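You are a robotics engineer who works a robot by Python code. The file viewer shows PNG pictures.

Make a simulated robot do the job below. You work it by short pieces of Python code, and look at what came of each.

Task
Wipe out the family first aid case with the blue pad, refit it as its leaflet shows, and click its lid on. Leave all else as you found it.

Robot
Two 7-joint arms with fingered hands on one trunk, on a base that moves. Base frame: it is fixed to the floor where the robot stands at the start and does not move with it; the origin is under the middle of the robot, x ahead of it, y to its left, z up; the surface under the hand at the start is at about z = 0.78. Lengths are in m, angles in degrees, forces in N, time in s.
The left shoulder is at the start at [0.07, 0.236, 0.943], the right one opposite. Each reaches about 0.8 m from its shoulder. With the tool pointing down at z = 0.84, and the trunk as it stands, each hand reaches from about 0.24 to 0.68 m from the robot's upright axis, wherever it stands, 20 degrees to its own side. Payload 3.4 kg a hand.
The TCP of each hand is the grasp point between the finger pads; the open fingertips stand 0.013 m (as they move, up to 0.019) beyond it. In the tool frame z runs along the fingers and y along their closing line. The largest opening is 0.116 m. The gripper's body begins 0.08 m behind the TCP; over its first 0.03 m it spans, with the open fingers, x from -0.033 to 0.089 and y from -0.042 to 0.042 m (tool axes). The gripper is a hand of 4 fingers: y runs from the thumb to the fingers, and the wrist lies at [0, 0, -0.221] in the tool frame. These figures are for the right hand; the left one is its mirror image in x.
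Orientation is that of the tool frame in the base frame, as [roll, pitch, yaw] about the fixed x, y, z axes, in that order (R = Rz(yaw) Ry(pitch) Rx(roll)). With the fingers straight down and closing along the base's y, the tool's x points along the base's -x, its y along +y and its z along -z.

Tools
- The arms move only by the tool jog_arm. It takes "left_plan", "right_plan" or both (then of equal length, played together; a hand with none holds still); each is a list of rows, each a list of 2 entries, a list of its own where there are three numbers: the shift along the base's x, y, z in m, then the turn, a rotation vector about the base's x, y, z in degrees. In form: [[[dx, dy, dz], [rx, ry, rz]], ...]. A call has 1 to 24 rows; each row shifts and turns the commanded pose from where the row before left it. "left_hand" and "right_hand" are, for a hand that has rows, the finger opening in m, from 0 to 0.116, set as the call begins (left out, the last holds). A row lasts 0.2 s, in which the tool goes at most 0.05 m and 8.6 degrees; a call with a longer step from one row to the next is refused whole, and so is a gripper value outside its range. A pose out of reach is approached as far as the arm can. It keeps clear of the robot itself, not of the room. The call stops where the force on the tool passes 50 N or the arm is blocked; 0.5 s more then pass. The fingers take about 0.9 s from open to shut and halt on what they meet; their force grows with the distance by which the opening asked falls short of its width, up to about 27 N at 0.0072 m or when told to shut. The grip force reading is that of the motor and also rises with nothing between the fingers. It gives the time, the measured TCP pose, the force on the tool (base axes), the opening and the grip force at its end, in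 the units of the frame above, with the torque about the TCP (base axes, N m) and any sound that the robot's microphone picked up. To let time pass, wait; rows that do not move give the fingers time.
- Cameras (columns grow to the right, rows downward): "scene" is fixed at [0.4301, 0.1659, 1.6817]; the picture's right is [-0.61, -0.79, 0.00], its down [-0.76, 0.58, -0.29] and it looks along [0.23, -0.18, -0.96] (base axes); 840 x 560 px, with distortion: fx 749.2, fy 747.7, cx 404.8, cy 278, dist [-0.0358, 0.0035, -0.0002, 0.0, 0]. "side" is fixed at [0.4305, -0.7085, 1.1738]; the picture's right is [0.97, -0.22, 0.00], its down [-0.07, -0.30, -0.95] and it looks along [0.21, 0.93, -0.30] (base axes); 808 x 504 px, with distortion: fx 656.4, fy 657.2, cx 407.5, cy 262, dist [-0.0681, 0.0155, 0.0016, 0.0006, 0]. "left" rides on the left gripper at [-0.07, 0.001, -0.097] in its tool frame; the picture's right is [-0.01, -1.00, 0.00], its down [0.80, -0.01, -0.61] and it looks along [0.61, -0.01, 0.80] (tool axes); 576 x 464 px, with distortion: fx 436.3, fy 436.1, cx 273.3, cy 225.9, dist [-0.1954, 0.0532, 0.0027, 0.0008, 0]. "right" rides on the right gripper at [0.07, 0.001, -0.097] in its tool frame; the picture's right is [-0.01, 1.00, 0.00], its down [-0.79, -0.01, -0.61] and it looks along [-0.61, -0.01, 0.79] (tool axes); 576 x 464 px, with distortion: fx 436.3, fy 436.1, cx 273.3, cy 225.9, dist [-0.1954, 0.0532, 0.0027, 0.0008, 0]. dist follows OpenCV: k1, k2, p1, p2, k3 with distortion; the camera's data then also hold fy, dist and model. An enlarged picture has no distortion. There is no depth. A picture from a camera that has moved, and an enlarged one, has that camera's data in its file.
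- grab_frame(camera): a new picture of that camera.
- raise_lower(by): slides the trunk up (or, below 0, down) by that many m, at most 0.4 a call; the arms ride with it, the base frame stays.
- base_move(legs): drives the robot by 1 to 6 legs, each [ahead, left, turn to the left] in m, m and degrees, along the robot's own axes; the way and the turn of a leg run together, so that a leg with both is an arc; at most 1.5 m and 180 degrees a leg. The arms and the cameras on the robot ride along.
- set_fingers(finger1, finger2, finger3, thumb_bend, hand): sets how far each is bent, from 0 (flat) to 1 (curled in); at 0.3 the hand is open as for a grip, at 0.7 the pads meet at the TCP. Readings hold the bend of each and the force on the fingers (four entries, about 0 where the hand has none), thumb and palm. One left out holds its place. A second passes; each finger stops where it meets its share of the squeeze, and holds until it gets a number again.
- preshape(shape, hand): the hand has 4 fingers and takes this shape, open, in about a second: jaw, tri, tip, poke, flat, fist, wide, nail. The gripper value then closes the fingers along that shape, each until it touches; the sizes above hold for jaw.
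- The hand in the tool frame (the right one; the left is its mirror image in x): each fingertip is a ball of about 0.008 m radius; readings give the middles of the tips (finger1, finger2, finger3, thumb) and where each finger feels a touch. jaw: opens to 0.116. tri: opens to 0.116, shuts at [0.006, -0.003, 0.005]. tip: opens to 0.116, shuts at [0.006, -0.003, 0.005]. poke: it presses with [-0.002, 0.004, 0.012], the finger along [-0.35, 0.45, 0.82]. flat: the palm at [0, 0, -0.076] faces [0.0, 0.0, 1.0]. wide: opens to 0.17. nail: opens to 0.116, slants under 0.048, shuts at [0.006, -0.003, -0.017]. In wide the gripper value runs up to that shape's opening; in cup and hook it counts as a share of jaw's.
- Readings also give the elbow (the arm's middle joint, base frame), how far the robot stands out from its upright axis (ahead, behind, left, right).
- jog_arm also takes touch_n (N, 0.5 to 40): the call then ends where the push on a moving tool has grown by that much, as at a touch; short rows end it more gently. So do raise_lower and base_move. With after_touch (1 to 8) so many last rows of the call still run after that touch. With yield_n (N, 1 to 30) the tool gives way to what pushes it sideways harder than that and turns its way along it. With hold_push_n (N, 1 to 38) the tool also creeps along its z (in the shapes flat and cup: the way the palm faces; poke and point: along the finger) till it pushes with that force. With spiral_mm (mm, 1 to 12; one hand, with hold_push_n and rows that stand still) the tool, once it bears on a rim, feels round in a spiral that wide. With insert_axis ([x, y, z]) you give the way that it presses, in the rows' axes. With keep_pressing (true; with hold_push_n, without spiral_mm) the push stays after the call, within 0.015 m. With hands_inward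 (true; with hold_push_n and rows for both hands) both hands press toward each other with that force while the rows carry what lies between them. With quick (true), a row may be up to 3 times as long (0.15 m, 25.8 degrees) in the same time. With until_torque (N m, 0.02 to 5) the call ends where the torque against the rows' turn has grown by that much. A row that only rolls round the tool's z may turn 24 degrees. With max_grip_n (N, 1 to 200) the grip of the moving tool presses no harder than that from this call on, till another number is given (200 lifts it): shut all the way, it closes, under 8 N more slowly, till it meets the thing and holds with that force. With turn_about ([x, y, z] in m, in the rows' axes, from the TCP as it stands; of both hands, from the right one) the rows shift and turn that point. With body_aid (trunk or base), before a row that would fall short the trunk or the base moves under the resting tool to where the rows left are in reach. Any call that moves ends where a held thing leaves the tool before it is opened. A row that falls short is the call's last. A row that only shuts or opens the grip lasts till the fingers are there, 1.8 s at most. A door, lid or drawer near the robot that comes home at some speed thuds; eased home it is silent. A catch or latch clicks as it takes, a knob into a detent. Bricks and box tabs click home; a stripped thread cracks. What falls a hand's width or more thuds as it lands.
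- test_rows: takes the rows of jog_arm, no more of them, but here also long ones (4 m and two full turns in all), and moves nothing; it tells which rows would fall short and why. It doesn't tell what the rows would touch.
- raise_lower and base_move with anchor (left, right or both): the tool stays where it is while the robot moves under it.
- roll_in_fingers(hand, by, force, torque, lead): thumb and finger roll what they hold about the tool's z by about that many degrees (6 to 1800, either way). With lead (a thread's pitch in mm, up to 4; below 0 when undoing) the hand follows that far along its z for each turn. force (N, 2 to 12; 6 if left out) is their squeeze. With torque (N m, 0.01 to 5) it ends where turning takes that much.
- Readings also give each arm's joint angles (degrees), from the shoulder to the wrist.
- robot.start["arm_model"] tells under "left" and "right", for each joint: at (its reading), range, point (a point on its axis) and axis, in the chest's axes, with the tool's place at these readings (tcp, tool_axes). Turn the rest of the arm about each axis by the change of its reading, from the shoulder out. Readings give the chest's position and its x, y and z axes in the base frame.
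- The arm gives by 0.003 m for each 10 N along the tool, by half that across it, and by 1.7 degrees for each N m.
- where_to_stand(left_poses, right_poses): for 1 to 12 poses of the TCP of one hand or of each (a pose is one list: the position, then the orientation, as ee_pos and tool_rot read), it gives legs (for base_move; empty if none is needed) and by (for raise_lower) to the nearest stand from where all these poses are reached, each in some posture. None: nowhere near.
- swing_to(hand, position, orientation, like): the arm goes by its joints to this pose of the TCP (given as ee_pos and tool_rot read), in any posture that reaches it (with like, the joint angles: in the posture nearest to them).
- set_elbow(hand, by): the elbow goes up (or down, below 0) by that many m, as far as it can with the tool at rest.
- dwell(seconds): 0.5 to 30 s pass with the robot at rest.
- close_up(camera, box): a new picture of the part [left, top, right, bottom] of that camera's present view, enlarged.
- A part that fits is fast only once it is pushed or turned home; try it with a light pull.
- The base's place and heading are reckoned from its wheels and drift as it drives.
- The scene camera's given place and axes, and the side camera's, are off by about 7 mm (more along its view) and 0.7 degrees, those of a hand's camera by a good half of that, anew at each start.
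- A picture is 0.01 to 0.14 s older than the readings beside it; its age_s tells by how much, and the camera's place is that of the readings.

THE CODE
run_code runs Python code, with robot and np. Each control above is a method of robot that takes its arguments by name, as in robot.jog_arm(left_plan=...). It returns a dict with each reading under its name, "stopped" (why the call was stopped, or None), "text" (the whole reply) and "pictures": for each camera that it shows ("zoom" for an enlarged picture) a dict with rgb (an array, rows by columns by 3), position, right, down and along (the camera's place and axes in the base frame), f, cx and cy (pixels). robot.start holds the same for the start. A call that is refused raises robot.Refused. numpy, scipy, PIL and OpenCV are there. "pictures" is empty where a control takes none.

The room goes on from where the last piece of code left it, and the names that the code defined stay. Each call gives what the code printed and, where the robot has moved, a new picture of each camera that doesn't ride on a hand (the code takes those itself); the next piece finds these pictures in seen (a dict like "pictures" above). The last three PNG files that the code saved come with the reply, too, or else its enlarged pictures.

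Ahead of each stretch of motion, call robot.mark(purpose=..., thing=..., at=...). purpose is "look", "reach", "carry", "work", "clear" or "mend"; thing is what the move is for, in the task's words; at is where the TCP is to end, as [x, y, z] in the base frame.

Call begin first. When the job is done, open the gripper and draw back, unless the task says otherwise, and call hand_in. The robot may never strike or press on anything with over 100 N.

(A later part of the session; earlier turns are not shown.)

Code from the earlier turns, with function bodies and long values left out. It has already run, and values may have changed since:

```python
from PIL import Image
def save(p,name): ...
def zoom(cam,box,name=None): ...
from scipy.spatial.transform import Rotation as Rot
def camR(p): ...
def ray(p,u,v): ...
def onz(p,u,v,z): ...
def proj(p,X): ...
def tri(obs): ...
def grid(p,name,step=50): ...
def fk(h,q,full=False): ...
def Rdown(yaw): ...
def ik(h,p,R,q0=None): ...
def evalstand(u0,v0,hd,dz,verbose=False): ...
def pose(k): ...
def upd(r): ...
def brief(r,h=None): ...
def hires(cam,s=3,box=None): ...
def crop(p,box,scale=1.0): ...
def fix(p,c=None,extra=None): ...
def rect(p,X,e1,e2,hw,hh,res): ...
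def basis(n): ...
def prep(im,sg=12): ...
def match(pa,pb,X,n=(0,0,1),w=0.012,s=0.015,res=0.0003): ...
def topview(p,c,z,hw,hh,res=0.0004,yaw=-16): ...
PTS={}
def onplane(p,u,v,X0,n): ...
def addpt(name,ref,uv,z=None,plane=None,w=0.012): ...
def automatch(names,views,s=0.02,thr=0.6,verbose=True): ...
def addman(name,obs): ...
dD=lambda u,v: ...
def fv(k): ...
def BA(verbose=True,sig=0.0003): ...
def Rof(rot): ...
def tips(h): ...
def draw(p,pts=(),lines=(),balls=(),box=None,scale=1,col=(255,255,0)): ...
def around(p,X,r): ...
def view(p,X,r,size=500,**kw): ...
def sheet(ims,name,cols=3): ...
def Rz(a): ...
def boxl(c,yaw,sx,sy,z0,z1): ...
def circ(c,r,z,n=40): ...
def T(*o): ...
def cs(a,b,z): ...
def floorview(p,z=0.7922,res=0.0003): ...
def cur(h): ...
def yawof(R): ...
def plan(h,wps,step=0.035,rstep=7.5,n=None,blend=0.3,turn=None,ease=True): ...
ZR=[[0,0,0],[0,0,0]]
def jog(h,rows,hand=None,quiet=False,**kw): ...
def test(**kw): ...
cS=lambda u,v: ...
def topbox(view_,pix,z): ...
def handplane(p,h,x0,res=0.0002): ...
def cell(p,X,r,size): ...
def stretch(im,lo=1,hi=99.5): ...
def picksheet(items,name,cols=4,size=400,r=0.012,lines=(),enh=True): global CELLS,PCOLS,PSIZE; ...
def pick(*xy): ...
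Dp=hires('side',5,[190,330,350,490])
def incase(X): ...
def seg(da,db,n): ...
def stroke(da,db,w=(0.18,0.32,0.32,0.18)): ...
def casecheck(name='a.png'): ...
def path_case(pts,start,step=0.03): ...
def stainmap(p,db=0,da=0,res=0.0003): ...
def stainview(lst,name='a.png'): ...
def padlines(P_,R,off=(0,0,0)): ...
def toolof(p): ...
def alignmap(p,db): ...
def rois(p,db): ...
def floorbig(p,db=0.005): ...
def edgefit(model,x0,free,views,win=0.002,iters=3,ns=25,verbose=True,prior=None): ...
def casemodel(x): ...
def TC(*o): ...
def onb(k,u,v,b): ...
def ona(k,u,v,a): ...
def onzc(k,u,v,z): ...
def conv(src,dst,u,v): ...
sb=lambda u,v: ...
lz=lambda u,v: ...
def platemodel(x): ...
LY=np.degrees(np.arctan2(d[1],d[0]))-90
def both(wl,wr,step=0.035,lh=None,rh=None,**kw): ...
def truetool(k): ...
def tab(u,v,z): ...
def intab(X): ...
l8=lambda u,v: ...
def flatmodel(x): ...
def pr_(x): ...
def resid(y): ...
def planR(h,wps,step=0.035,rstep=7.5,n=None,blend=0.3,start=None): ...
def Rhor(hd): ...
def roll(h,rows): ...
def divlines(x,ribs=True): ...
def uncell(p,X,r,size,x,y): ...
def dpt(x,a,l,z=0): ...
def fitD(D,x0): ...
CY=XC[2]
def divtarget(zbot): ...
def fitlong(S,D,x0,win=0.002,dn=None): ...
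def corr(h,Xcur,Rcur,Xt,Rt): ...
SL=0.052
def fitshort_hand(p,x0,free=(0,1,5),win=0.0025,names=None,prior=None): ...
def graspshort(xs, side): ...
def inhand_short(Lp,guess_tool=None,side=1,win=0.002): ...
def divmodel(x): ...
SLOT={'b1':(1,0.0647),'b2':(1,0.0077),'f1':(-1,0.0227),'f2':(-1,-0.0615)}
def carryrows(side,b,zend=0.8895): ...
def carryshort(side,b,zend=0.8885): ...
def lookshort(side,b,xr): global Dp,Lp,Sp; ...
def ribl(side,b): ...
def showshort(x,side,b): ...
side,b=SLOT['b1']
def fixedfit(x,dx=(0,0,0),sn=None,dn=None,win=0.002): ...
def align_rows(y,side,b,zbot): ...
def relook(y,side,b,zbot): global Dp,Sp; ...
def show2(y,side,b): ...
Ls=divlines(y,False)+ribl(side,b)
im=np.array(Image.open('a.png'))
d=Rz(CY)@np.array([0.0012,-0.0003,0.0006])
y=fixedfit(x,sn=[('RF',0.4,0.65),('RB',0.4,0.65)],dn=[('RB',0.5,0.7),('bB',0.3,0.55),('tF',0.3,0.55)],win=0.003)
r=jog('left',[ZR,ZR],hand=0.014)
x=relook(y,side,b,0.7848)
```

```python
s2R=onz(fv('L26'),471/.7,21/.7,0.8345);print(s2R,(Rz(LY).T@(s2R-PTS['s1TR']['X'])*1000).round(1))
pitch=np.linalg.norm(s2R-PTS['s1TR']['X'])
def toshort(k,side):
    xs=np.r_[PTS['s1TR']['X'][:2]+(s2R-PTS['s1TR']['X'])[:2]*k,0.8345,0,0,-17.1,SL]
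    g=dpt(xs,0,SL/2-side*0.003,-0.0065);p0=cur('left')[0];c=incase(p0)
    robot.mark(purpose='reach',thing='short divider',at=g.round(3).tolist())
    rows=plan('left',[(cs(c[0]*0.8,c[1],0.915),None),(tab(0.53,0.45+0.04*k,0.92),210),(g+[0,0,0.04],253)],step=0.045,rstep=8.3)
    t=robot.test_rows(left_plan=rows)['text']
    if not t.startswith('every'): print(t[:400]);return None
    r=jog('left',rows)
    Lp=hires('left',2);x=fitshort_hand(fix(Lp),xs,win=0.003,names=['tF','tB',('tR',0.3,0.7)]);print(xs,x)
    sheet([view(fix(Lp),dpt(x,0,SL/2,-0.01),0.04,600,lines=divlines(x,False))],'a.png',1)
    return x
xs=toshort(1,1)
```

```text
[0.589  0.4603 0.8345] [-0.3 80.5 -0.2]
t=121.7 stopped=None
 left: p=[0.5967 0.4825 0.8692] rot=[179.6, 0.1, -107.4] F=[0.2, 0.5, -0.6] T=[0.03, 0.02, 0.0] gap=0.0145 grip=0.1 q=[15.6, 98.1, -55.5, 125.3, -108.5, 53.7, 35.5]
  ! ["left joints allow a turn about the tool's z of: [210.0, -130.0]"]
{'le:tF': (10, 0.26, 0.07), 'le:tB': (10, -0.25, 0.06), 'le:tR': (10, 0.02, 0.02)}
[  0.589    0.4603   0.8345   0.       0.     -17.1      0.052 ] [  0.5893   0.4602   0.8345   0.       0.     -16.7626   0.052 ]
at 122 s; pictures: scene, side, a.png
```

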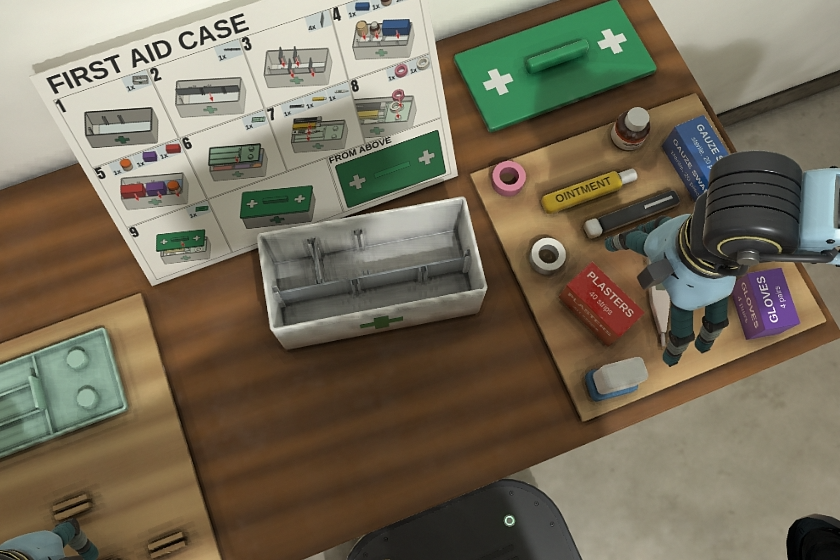

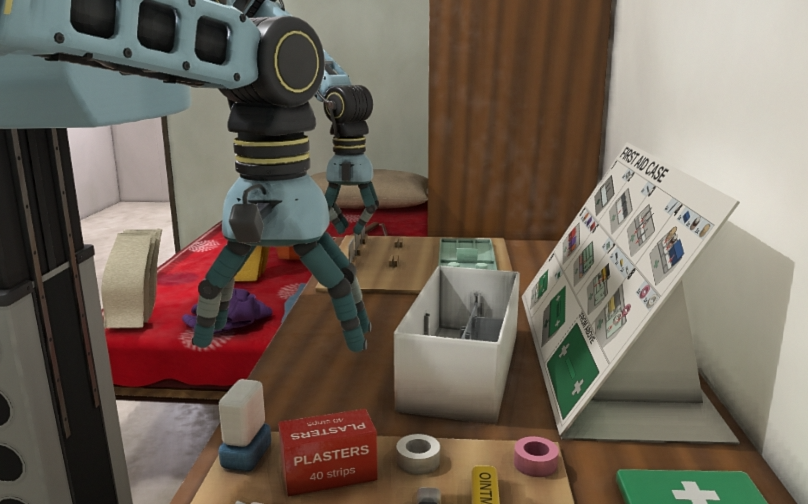

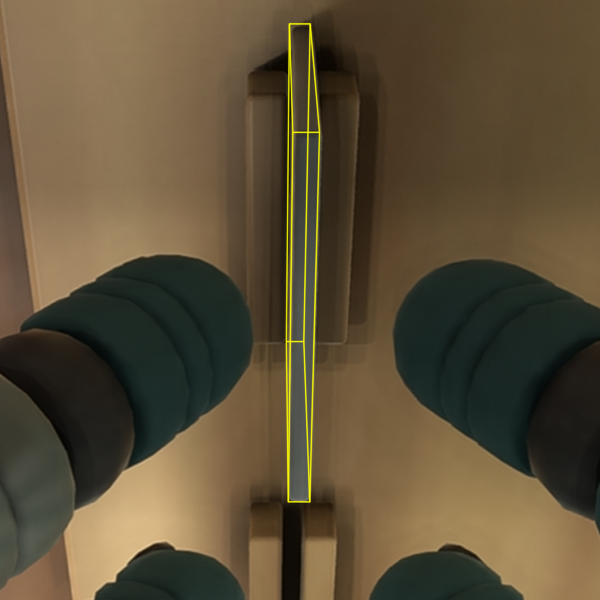

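```python
import inspect
print(xs, SLOT)
print(cur('left'),cur('right'))
```

```text
[  0.5893   0.4602   0.8345   0.       0.     -16.7626   0.052 ] {'b1': (1, 0.0647), 'b2': (1, 0.0077), 'f1': (-1, 0.0227), 'f2': (-1, -0.0615)}
(array([0.5967, 0.4825, 0.8692]), array([[-0.299 , -0.9542, -0.0061],
       [-0.9542,  0.299 ,  0.0038],
       [-0.0017,  0.007 , -1.    ]])) (array([ 0.4417, -0.1656,  0.9493]), array([[-0.2857, -0.9583,  0.0022],
       [-0.9583,  0.2857,  0.0012],
       [-0.0017, -0.0017, -1.    ]]))
at 122 s; pictures: none, as the robot has not moved
```

```python
xs[5]=-17
def graspshort(xs,side):
    g=dpt(xs,0,SL/2-side*0.003,-0.0065)
    robot.mark(purpose='reach',thing='short divider',at=g.round(3).tolist())
    r=jog('left',plan('left',[(g+[0,0,0.02],xs[5]+270),(g,xs[5]+270)],step=0.02),hand=0.014)
    print('target',g)
    r=jog('left',[ZR,ZR],hand=0.0,max_grip_n=7);print(r['left_fingertips'],r['left_finger forces'])
    return r
r=graspshort(xs,1)
Lp=hires('left',2);x=inhand_short(Lp,0.023)
sheet([view(fix(Lp),dpt(x,0,SL/2,-0.01),0.04,700,lines=divlines(x,False))],'a.png',1)
```

```text
t=123.0 stopped=None
 left: p=[0.595  0.4828 0.8271] rot=[-179.8, 0.0, -106.8] F=[-0.1, 0.0, 0.1] T=[0.0, 0.0, 0.01] gap=0.0145 grip=0.1 q=[13.0, 91.8, -57.6, 120.1, -114.6, 51.2, 37.2]
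  ! ["left joints allow a turn about the tool's z of: [210.0, -130.0]"]
target [0.596  0.4822 0.828 ]
t=124.3 stopped=None
 left: p=[0.5949 0.4828 0.8269] rot=[-179.8, 0.0, -106.8] F=[-1.0, 0.2, 0.3] T=[-0.01, -0.04, -0.01] gap=0.0017 grip=6.7 q=[13.0, 91.8, -57.6, 120.1, -114.7, 51.2, 37.3]
  ! ["left joints allow a turn about the tool's z of: [210.0, -130.0]"]
[[-0.0194, 0.0061, 0.0045], [0.02, 0.008, 0.0044], [0.0191, -0.0071, 0.0049], [-0.0185, -0.0079, 0.0039]] [6.6, 6.2, 6.6, 0.1, 6.3, 0.1]
{'le:tF': (8, 0.04, 0.34), 'le:tB': (8, -0.23, 0.22), 'le:tR': (1, -0.0, 0.0), 'le:LF': (8, 0.28, 0.36), 'le:LB': (8, 0.1, 0.17), 'le:bL': (8, 0.02, 0.05)}
in tool mm: [array([ 19.3,  -0.5, -11. ]), array([-32.7,  -1.2, -11. ]), array([19.3, -0.4, 35. ]), array([-32.7,  -1.1,  35. ])]
at 124 s; pictures: scene, side, a.png
```

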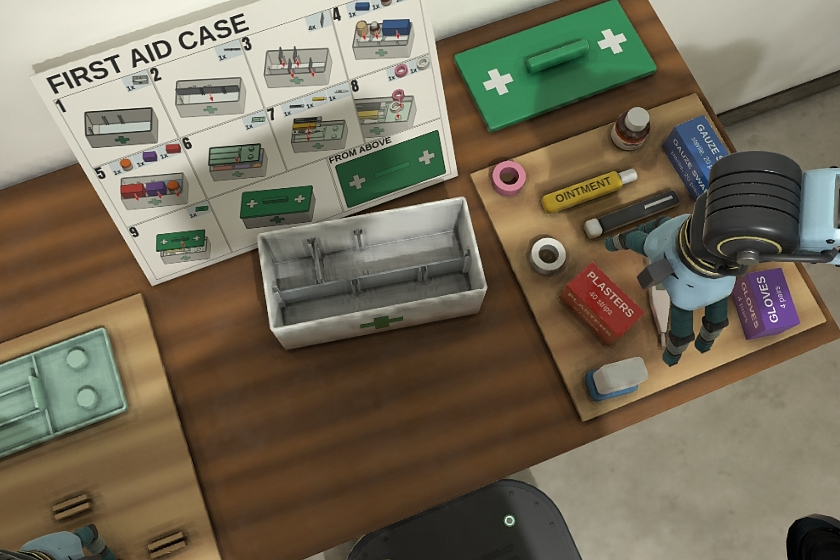

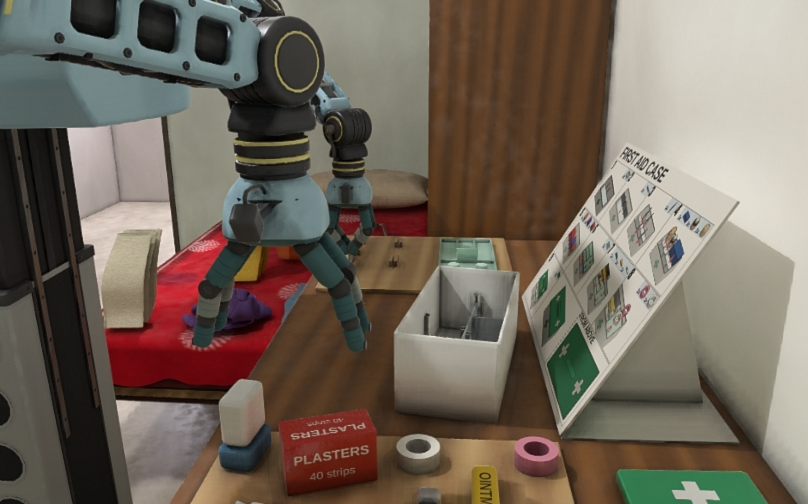

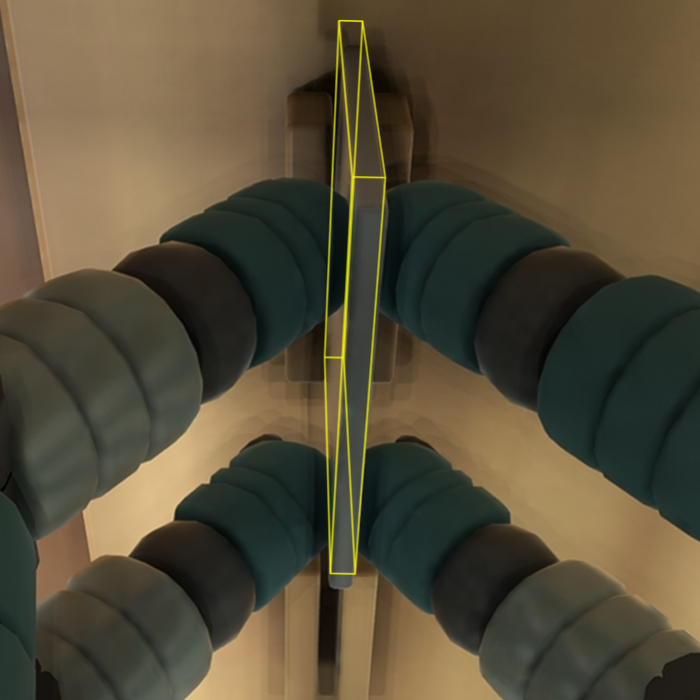

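```python
p=fix(Lp);b_=around(p,dpt(x,0,SL/2,-0.01),0.04);sc=700/(b_[2]-b_[0])
P_,R=toolof(Lp)
def px(u,v): return b_[0]+u/sc,b_[1]+v/sc
for nm,(u,v),z in[('Ltop',(372,208),0.8345),('Rtop',(339,588),0.8345),('Lbot',(351,47),0.7888)]:
    X=onz(p,*px(u,v),z);print(nm,X,(R.T@(X-P_)*1000).round(1))
```

```text
Ltop [0.6048 0.5089 0.8345] [-27.9  -2.   -7.6]
Rtop [0.5877 0.458  0.8345] [25.8 -0.3 -7.6]
Lbot [0.6046 0.5095 0.7888] [-28.3  -1.5  38.1]
at 124 s; pictures: none, as the robot has not moved
```

```python
side,b=SLOT['b2']
r=carryshort(side,b)
x=lookshort(side,b,0.0245);showshort(x,side,b)
```

```text
t=129.3 stopped=None
 left: p=[0.6979 0.0319 0.8875] rot=[-179.7, 0.1, 152.8] F=[-0.2, 0.3, -0.2] T=[-0.01, -0.03, -0.01] gap=0.0017 grip=6.6 q=[60.9, 2.2, -72.0, 60.0, -123.0, 88.3, -47.3]
  ! ["left joints allow a turn about the tool's z of: [130.0, -230.0]"]
[6.2, 5.9, 6.0, 0.1, 6.1, 0.1] [0.0225 0.0081 0.8875]
{'le:tF': (8, 0.18, 0.14), 'le:tB': (8, -0.18, 0.09), 'le:tR': (8, -0.0, 0.05), 'le:LF': (5, -0.15, 0.19), 'le:LB': (5, 0.1, 0.43), 'le:bL': (8, -0.01, 0.0)}
in tool mm: [array([27.7, -1. , -2.6]), array([-24.3,  -2.2,  -2.6]), array([27.6,  3. , 43.3]), array([-24.4,   1.8,  43.3])]
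hand-cam corners (case mm): [array([ -5.2,   7.2, 890. ]), array([ 46.8,   6. , 890.1]), array([ -5. ,  10.9, 844.2]), array([ 47. ,   9.7, 844.3])]
at 129 s; pictures: scene, side, a.png
```

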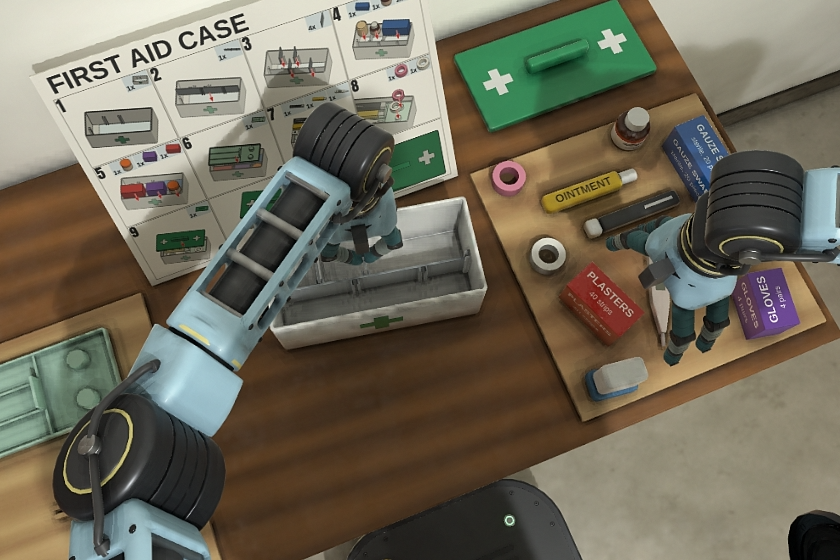

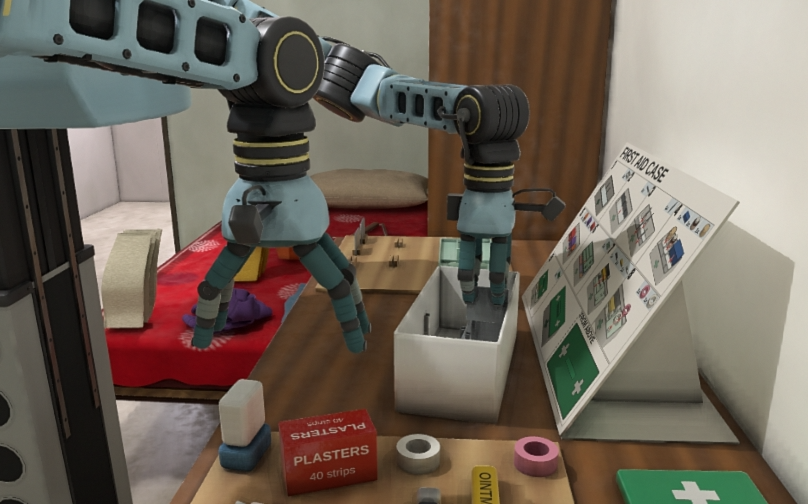

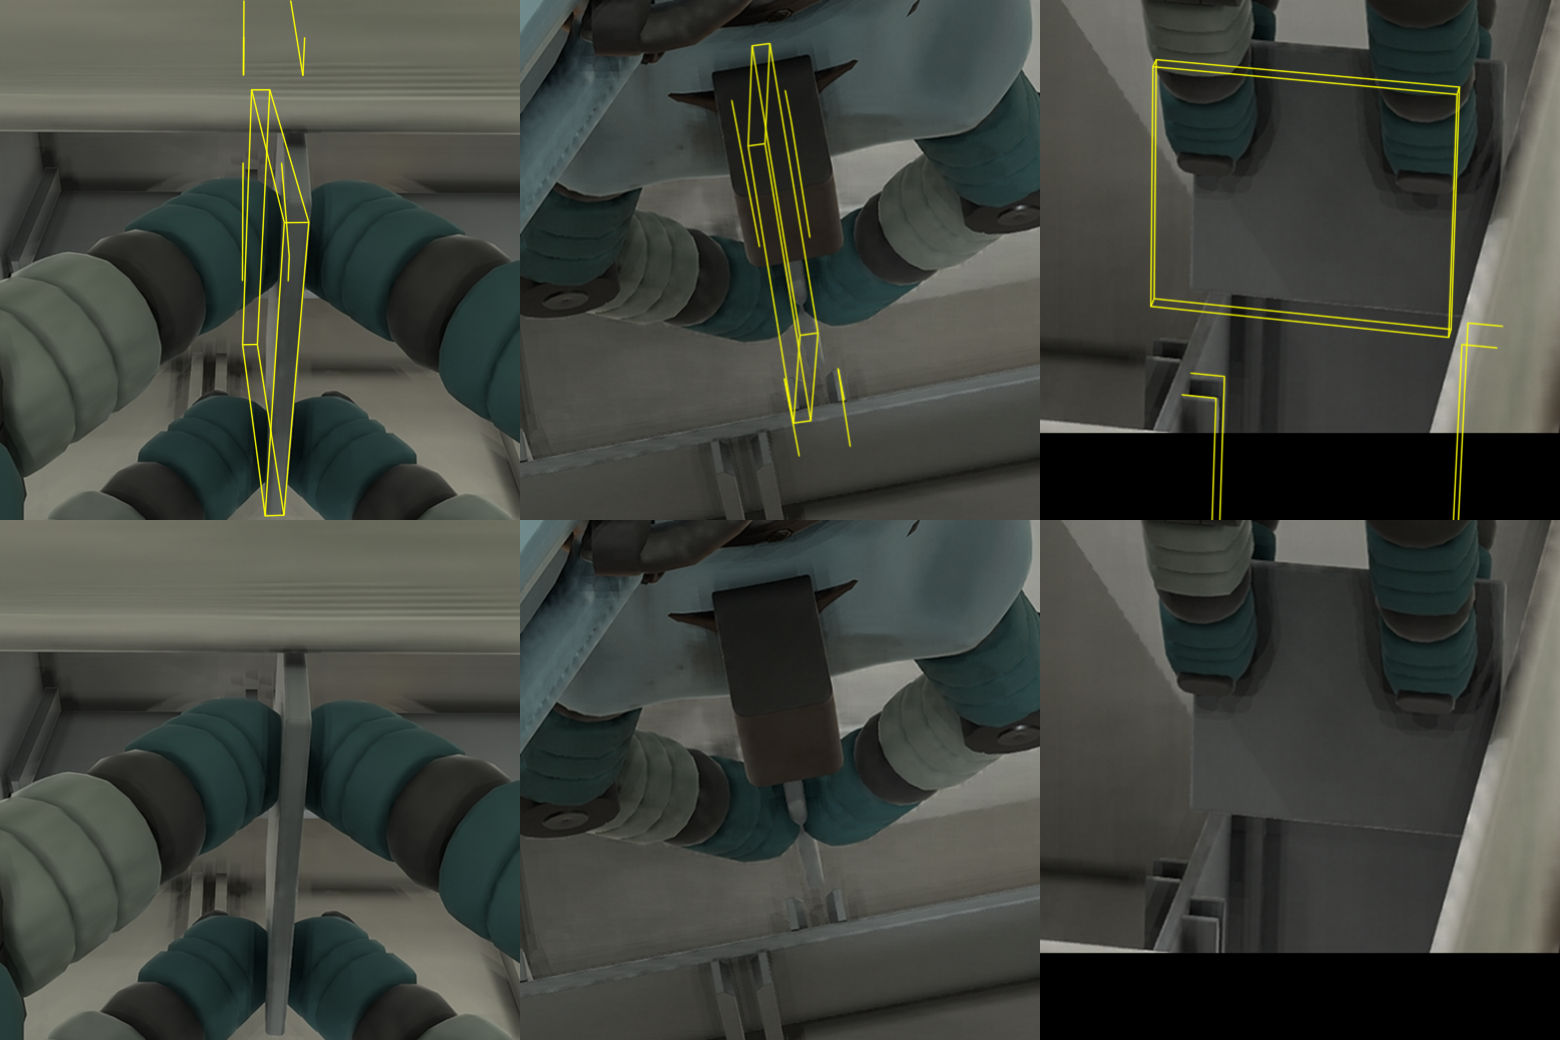

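```python
Dp=hires('side',6,[390,262,524,346])
x=np.r_[cs(0.002,0.0075,0.8945),0,0,CY-90,SL]
y=fixedfit(x,win=0.003);show2(y,side,b)
```

```text
{'sc:RF': (8, 0.02, 0.26), 'sc:RB': (8, 0.05, 0.34), 'sc:bR': (8, 0.03, 0.04), 'si:RB': (8, 0.04, 0.35), 'si:bB': (8, 0.01, 0.08), 'si:tF': (8, -0.0, 0.04), 'si:LF': (8, -0.04, 0.1)}
corners (case mm): [array([  2.2,   6.8, 895.2]), array([ 54.2,   6.8, 895.4]), array([  2.3,   6.8, 849.2]), array([ 54.3,   6.8, 849.4])] [   0.17    0.   -117.18]
at 129 s; pictures: a.png
```

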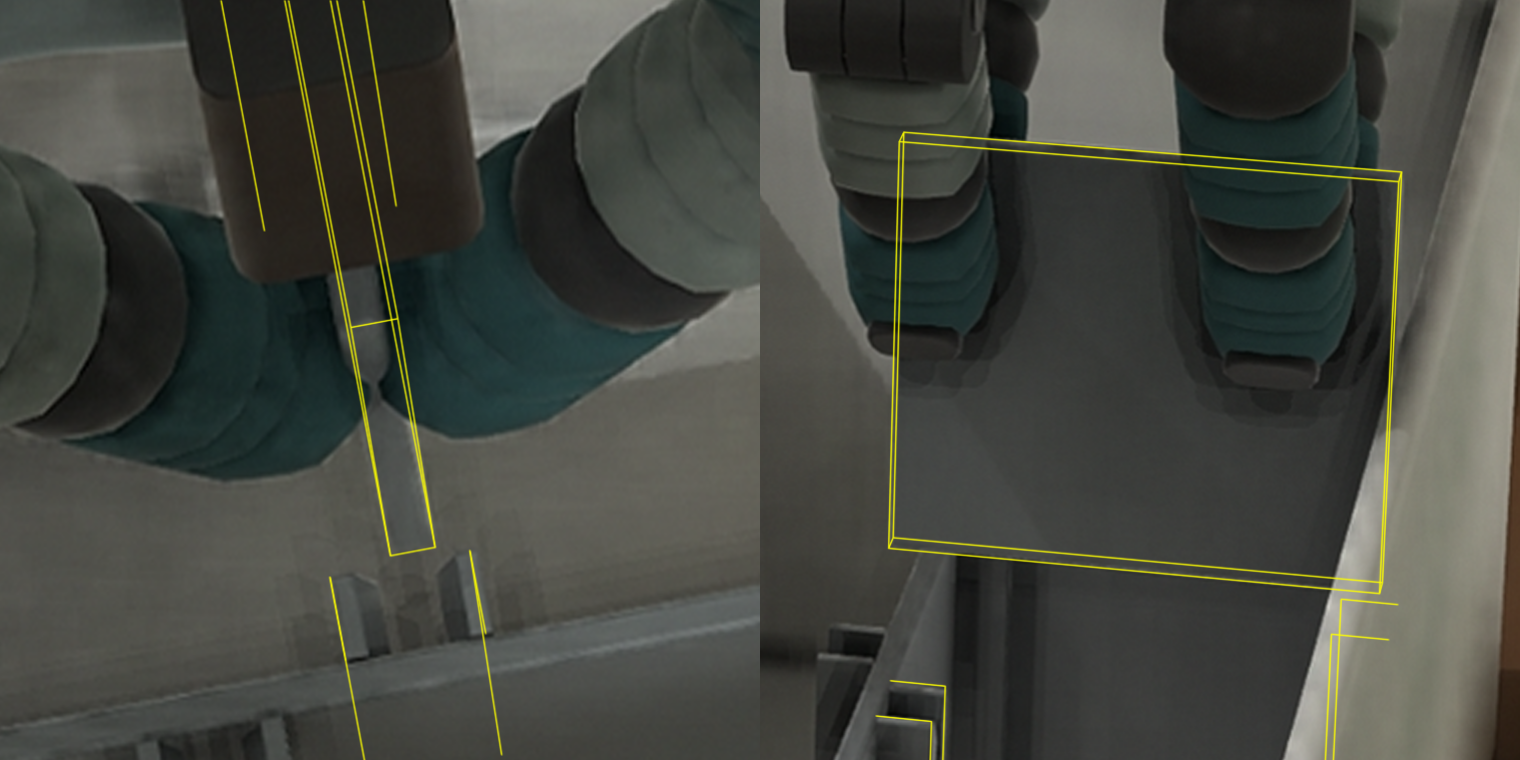

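```python
y2=y.copy();y2[:3]+=Rz(CY)@np.array([0,0.0003,0]);y2[5]-=1.5
def align_rows(y,side,b,zbot,a0=None):
    Rc=Rot.from_euler('xyz',y[3:6],degrees=True).as_matrix()
    if a0 is None: a0=0.003 if side>0 else -0.0545
    Pn,Rn=corr('left',np.array(y[:3]),Rc,cs(a0,b,zbot+0.0457),Rz(CY-90))
    return planR('left',[(Pn,Rn)],n=1)
rows=align_rows(y2,side,b,0.848)
print(rows)
rows+=[[[0,0,-0.004],[0,0,0]]]*3+[[[0,0,-0.005],[0,0,0]]]*4
r=jog('left',rows,touch_n=3);print(incase(cur('left')[0]),r['left_finger forces'])
x=relook(y,side,b,cur('left')[0][2]-0.0383);show2(x,side,b)
```

```text
[[[0.00121, 0.00063, -0.0016], [0.081, 0.152, 1.5]]]
t=131.4 stopped=None
 left: p=[0.6995 0.0301 0.8544] rot=[-179.9, -0.3, 154.4] F=[0.3, -0.9, -0.4] T=[0.0, 0.0, -0.02] gap=0.0017 grip=7.2 q=[59.0, 0.2, -73.5, 54.4, -123.9, 84.0, -48.0]
  ! ["left joints allow a turn about the tool's z of: [120.0, -230.0]"]
[0.0248 0.0073 0.8544] [6.0, 6.8, 6.7, 0.0, 6.1, 0.0]
at 131 s; pictures: scene, side, a.png
```

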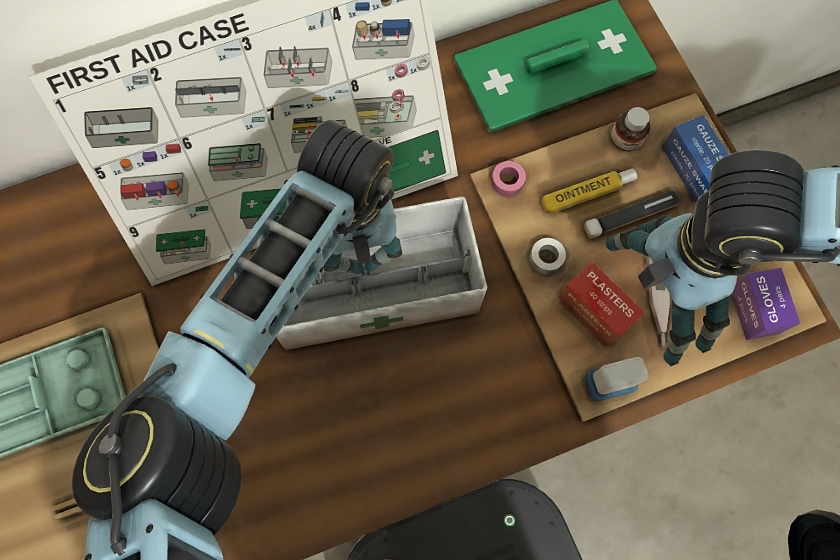

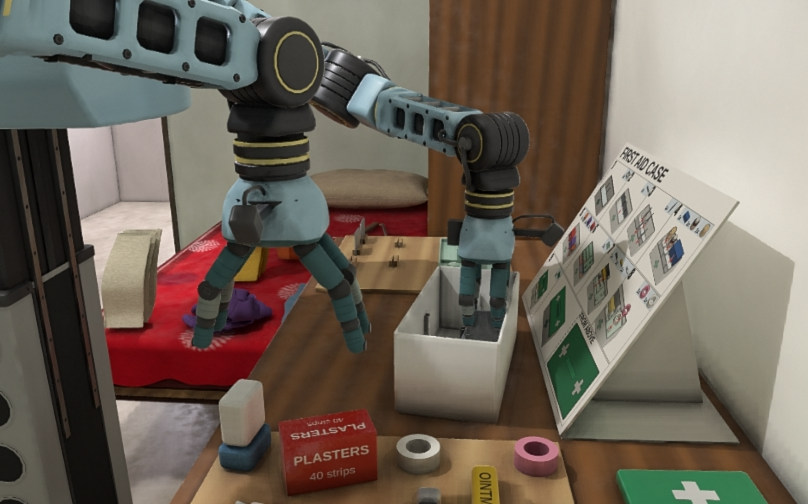

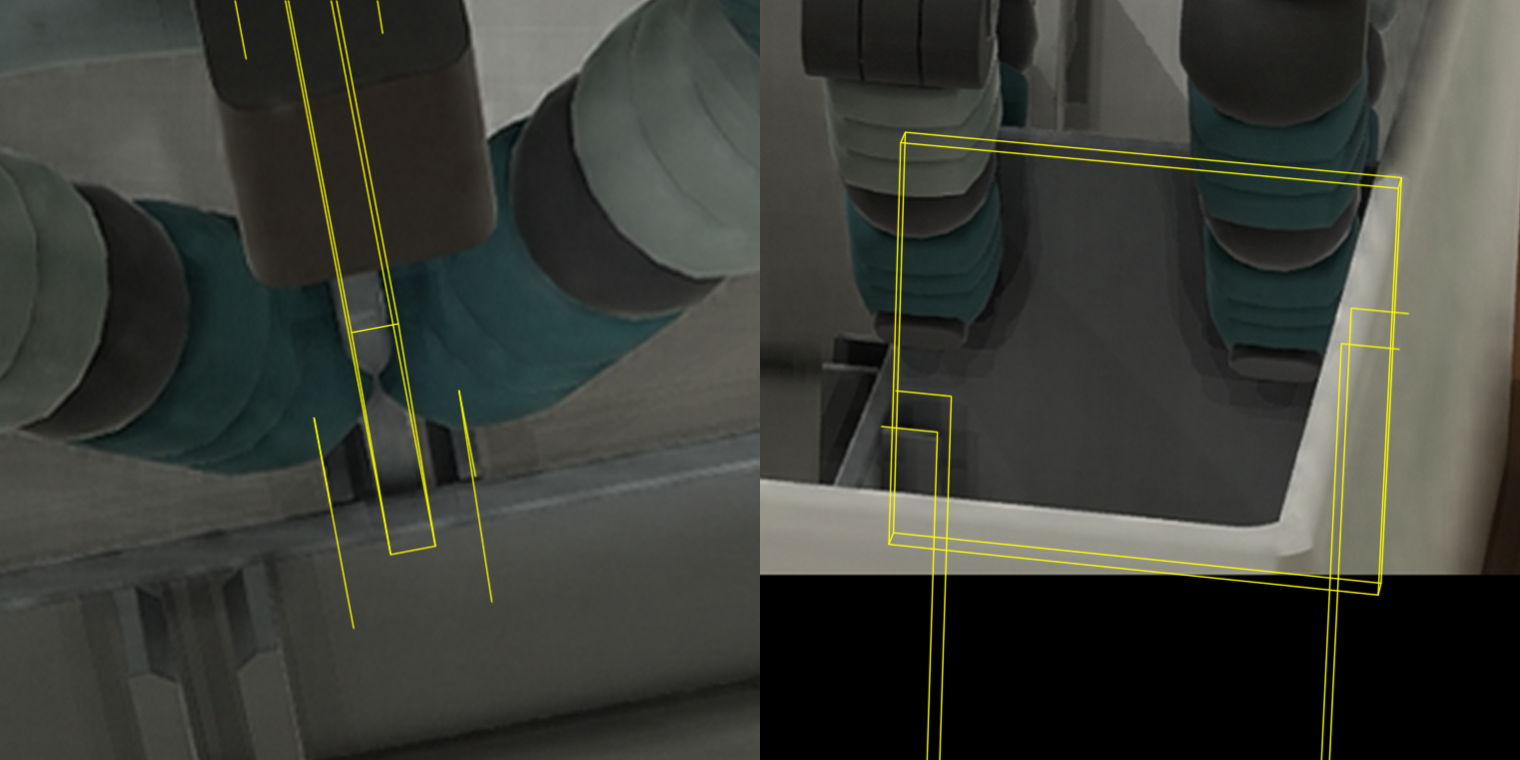

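```python
robot.mark(purpose='clear',thing='short divider',at=cs(0.02,b,0.915).round(3).tolist())
r=jog('left',[ZR,ZR],hand=0.014)
print([l for l in r['text'].split('\n') if 'sound' in l.lower() or 'heard' in l.lower()])
x=relook(y,side,b,0.7848);show2(x,side,b)
```

```text
t=132.5 stopped=None
 left: p=[0.6997 0.0303 0.8543] rot=[-179.8, -0.2, 154.2] F=[0.4, 0.3, 0.7] T=[-0.01, 0.01, 0.01] gap=0.0156 grip=0.1 q=[59.0, 0.2, -73.5, 54.4, -124.0, 84.0, -48.0]
  ! ["left joints allow a turn about the tool's z of: [120.0, -230.0]"]
[]
at 133 s; pictures: scene, side, a.png
```

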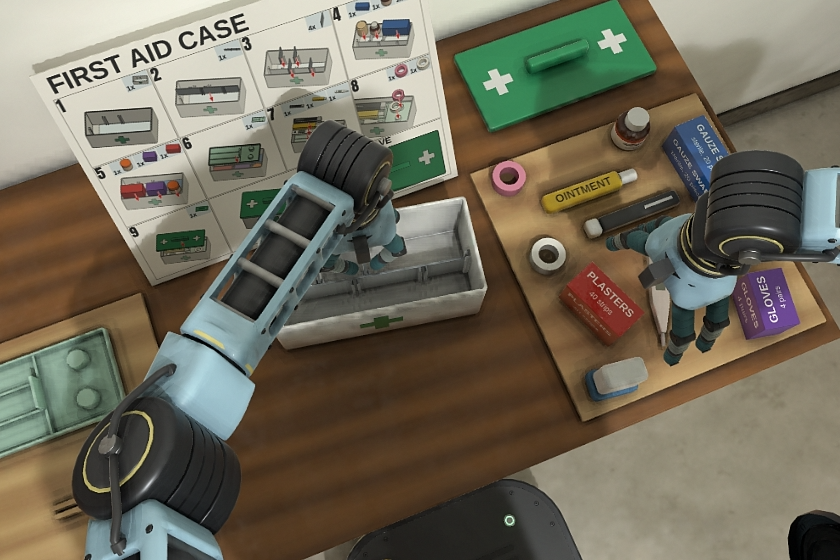

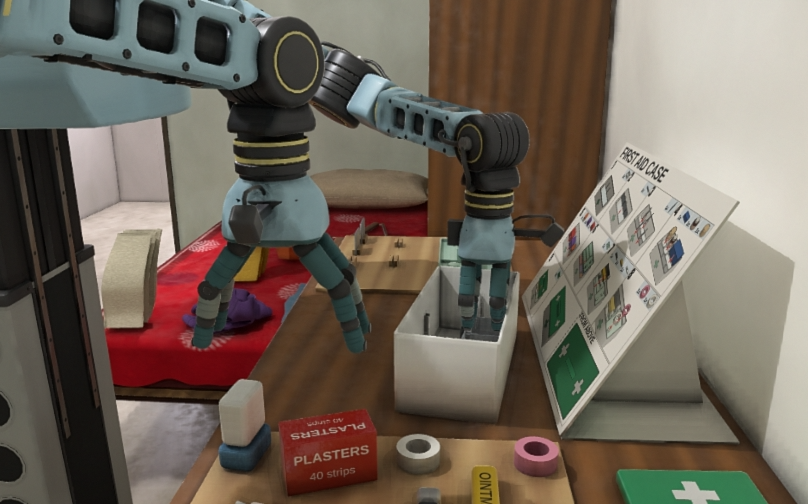

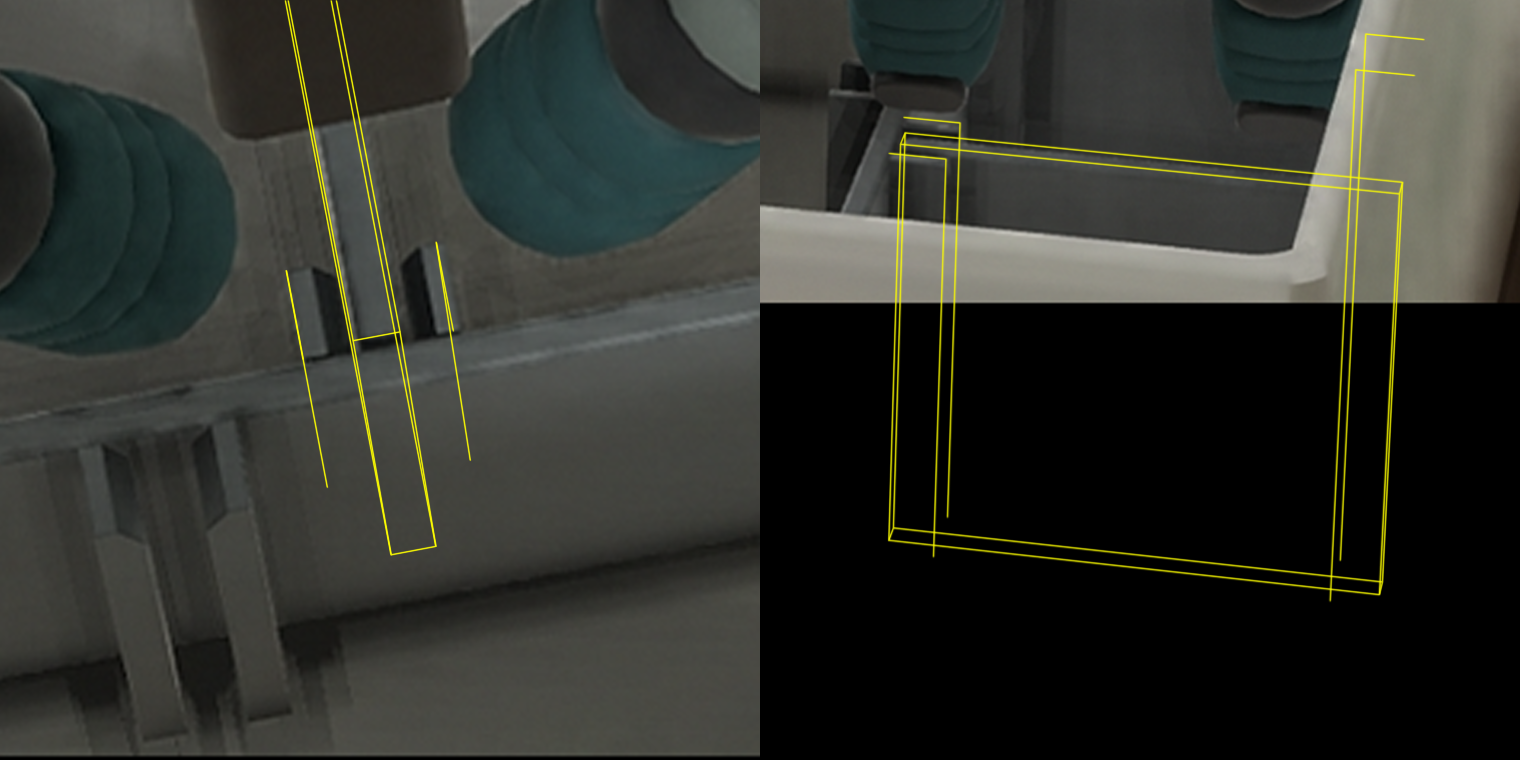

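```python
xs=toshort(2,-1)
```

```text
t=137.0 stopped=None
 left: p=[0.6193 0.566  0.8675] rot=[-180.0, -0.3, -107.1] F=[1.1, 0.1, 0.1] T=[-0.01, 0.05, 0.03] gap=0.0157 grip=0.1 q=[16.0, 104.2, -59.3, 113.1, -93.1, 45.4, 14.2]
  ! ["left joints allow a turn about the tool's z of: [180.0, -150.0]"]
{'le:tF': (10, 0.61, 0.55), 'le:tB': (10, -0.18, 0.15), 'le:tR': (10, -0.01, 0.02)}
[  0.6125   0.5372   0.8345   0.       0.     -17.1      0.052 ] [  0.6123   0.5372   0.8345   0.       0.     -16.7079   0.052 ]
at 137 s; pictures: scene, side, a.png
```

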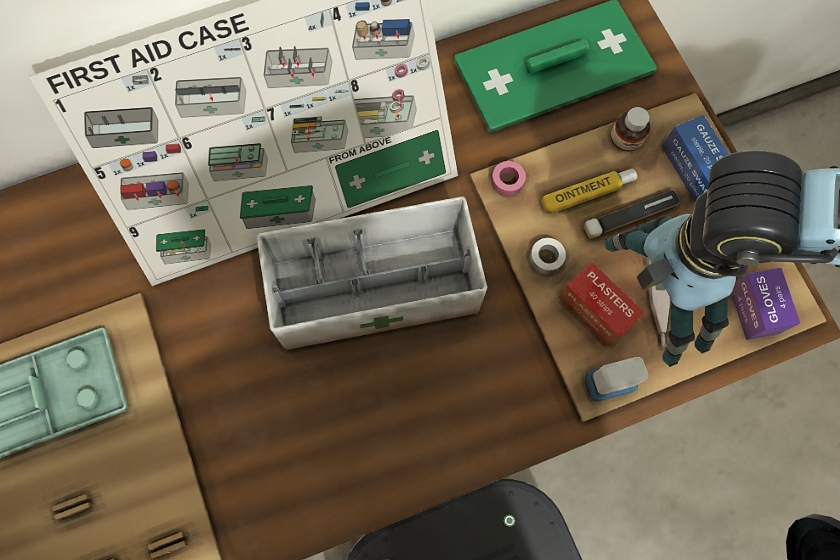

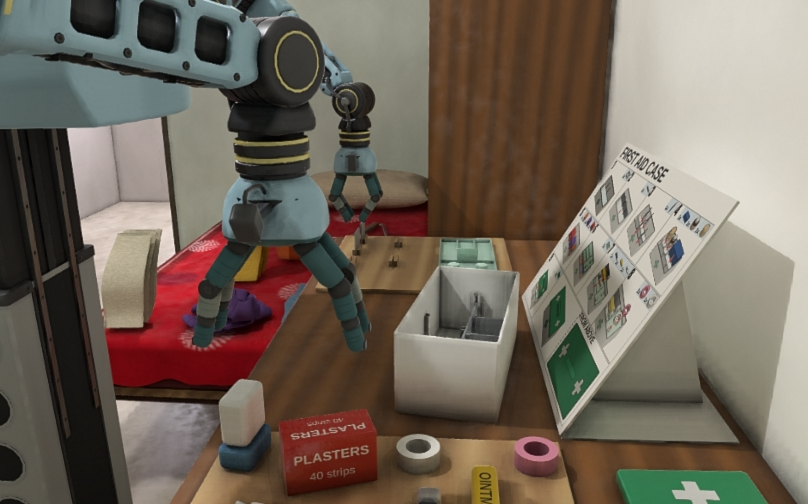

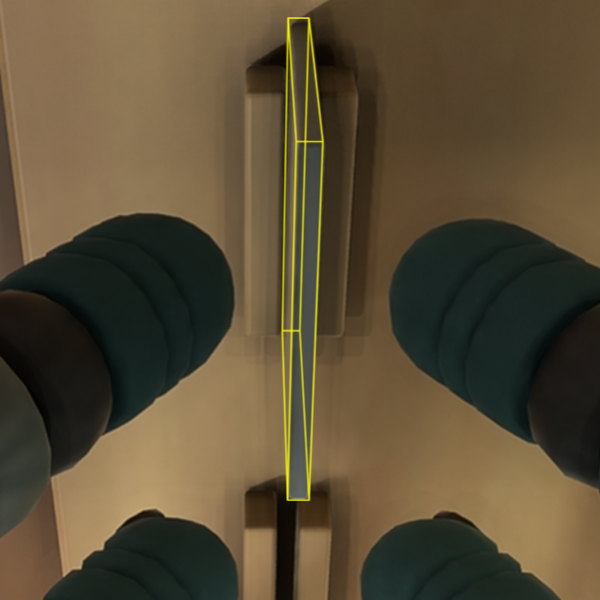

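```python
xs[5]=-16.5
xs2=xs.copy();xs2[:3]=dpt(xs,0,-0.0005)
r=graspshort(xs2,-1)
Lp0=hires('left',2)
side,b=SLOT['f1']
ok=min(r['left_finger forces'][:3])>3
print(ok)
if ok:
    r=carryshort(side,b)
    Lp=hires('left',2)
    x=relook(y,side,b,0.8495);y=fixedfit(x,win=0.003,sn=[('RF',0.4,0.95),('RB',0.4,0.95),('bR',0.3,0.7)]);showshort(y,side,b)
```

```text
t=138.0 stopped=None
 left: p=[0.6213 0.5649 0.829 ] rot=[-179.9, 0.1, -106.6] F=[0.4, 0.1, -0.3] T=[-0.01, 0.0, -0.03] gap=0.0157 grip=0.0 q=[13.7, 97.2, -59.9, 108.2, -99.0, 44.1, 17.1]
  ! ["left joints allow a turn about the tool's z of: [190.0, -150.0]"]
target [0.6204 0.5645 0.828 ]
t=139.4 stopped=None
 left: p=[0.6212 0.5647 0.8288] rot=[-179.9, 0.1, -106.6] F=[-0.4, -0.1, -0.1] T=[-0.02, -0.02, 0.0] gap=0.0027 grip=7.0 q=[13.7, 97.2, -59.9, 108.2, -99.2, 44.0, 17.3]
  ! ["left joints allow a turn about the tool's z of: [190.0, -150.0]"]
[[-0.0195, 0.0072, 0.0043], [0.0186, 0.0068, 0.0047], [0.0194, -0.0065, 0.005], [-0.0203, -0.0078, 0.004]] [6.1, 6.1, 6.3, 0.1, 5.3, 0.0]
True
t=144.3 stopped=None
 left: p=[0.6629 0.0664 0.8891] rot=[179.6, 0.1, 153.2] F=[-0.2, 0.6, -0.2] T=[-0.03, 0.05, -0.01] gap=0.0024 grip=6.2 q=[56.6, 11.9, -72.5, 79.0, -124.1, 92.3, -39.0]
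  ! ["left joints allow a turn about the tool's z of: [140.0, -230.0]"]
[5.5, 6.8, 6.9, 0.0, 5.5, 0.0] [-0.0244  0.0228  0.8891]
{'sc:RF': (8, 0.28, 0.43), 'sc:RB': (7, -0.13, 0.39), 'sc:bR': (8, -0.38, 0.17), 'si:RB': (8, 0.34, 0.33), 'si:bB': (8, 0.6, 0.37), 'si:tF': (8, -0.1, 0.13), 'si:LF': (8, 0.28, 0.6)}
corners (case mm): [array([-50.1,  22.1, 895.3]), array([  1.8,  22.1, 893.2]), array([-52. ,  22.1, 849.4]), array([ -0.1,  22.1, 847.2])] [  -2.34    0.   -117.18]
at 144 s; pictures: scene, side, a.png
```

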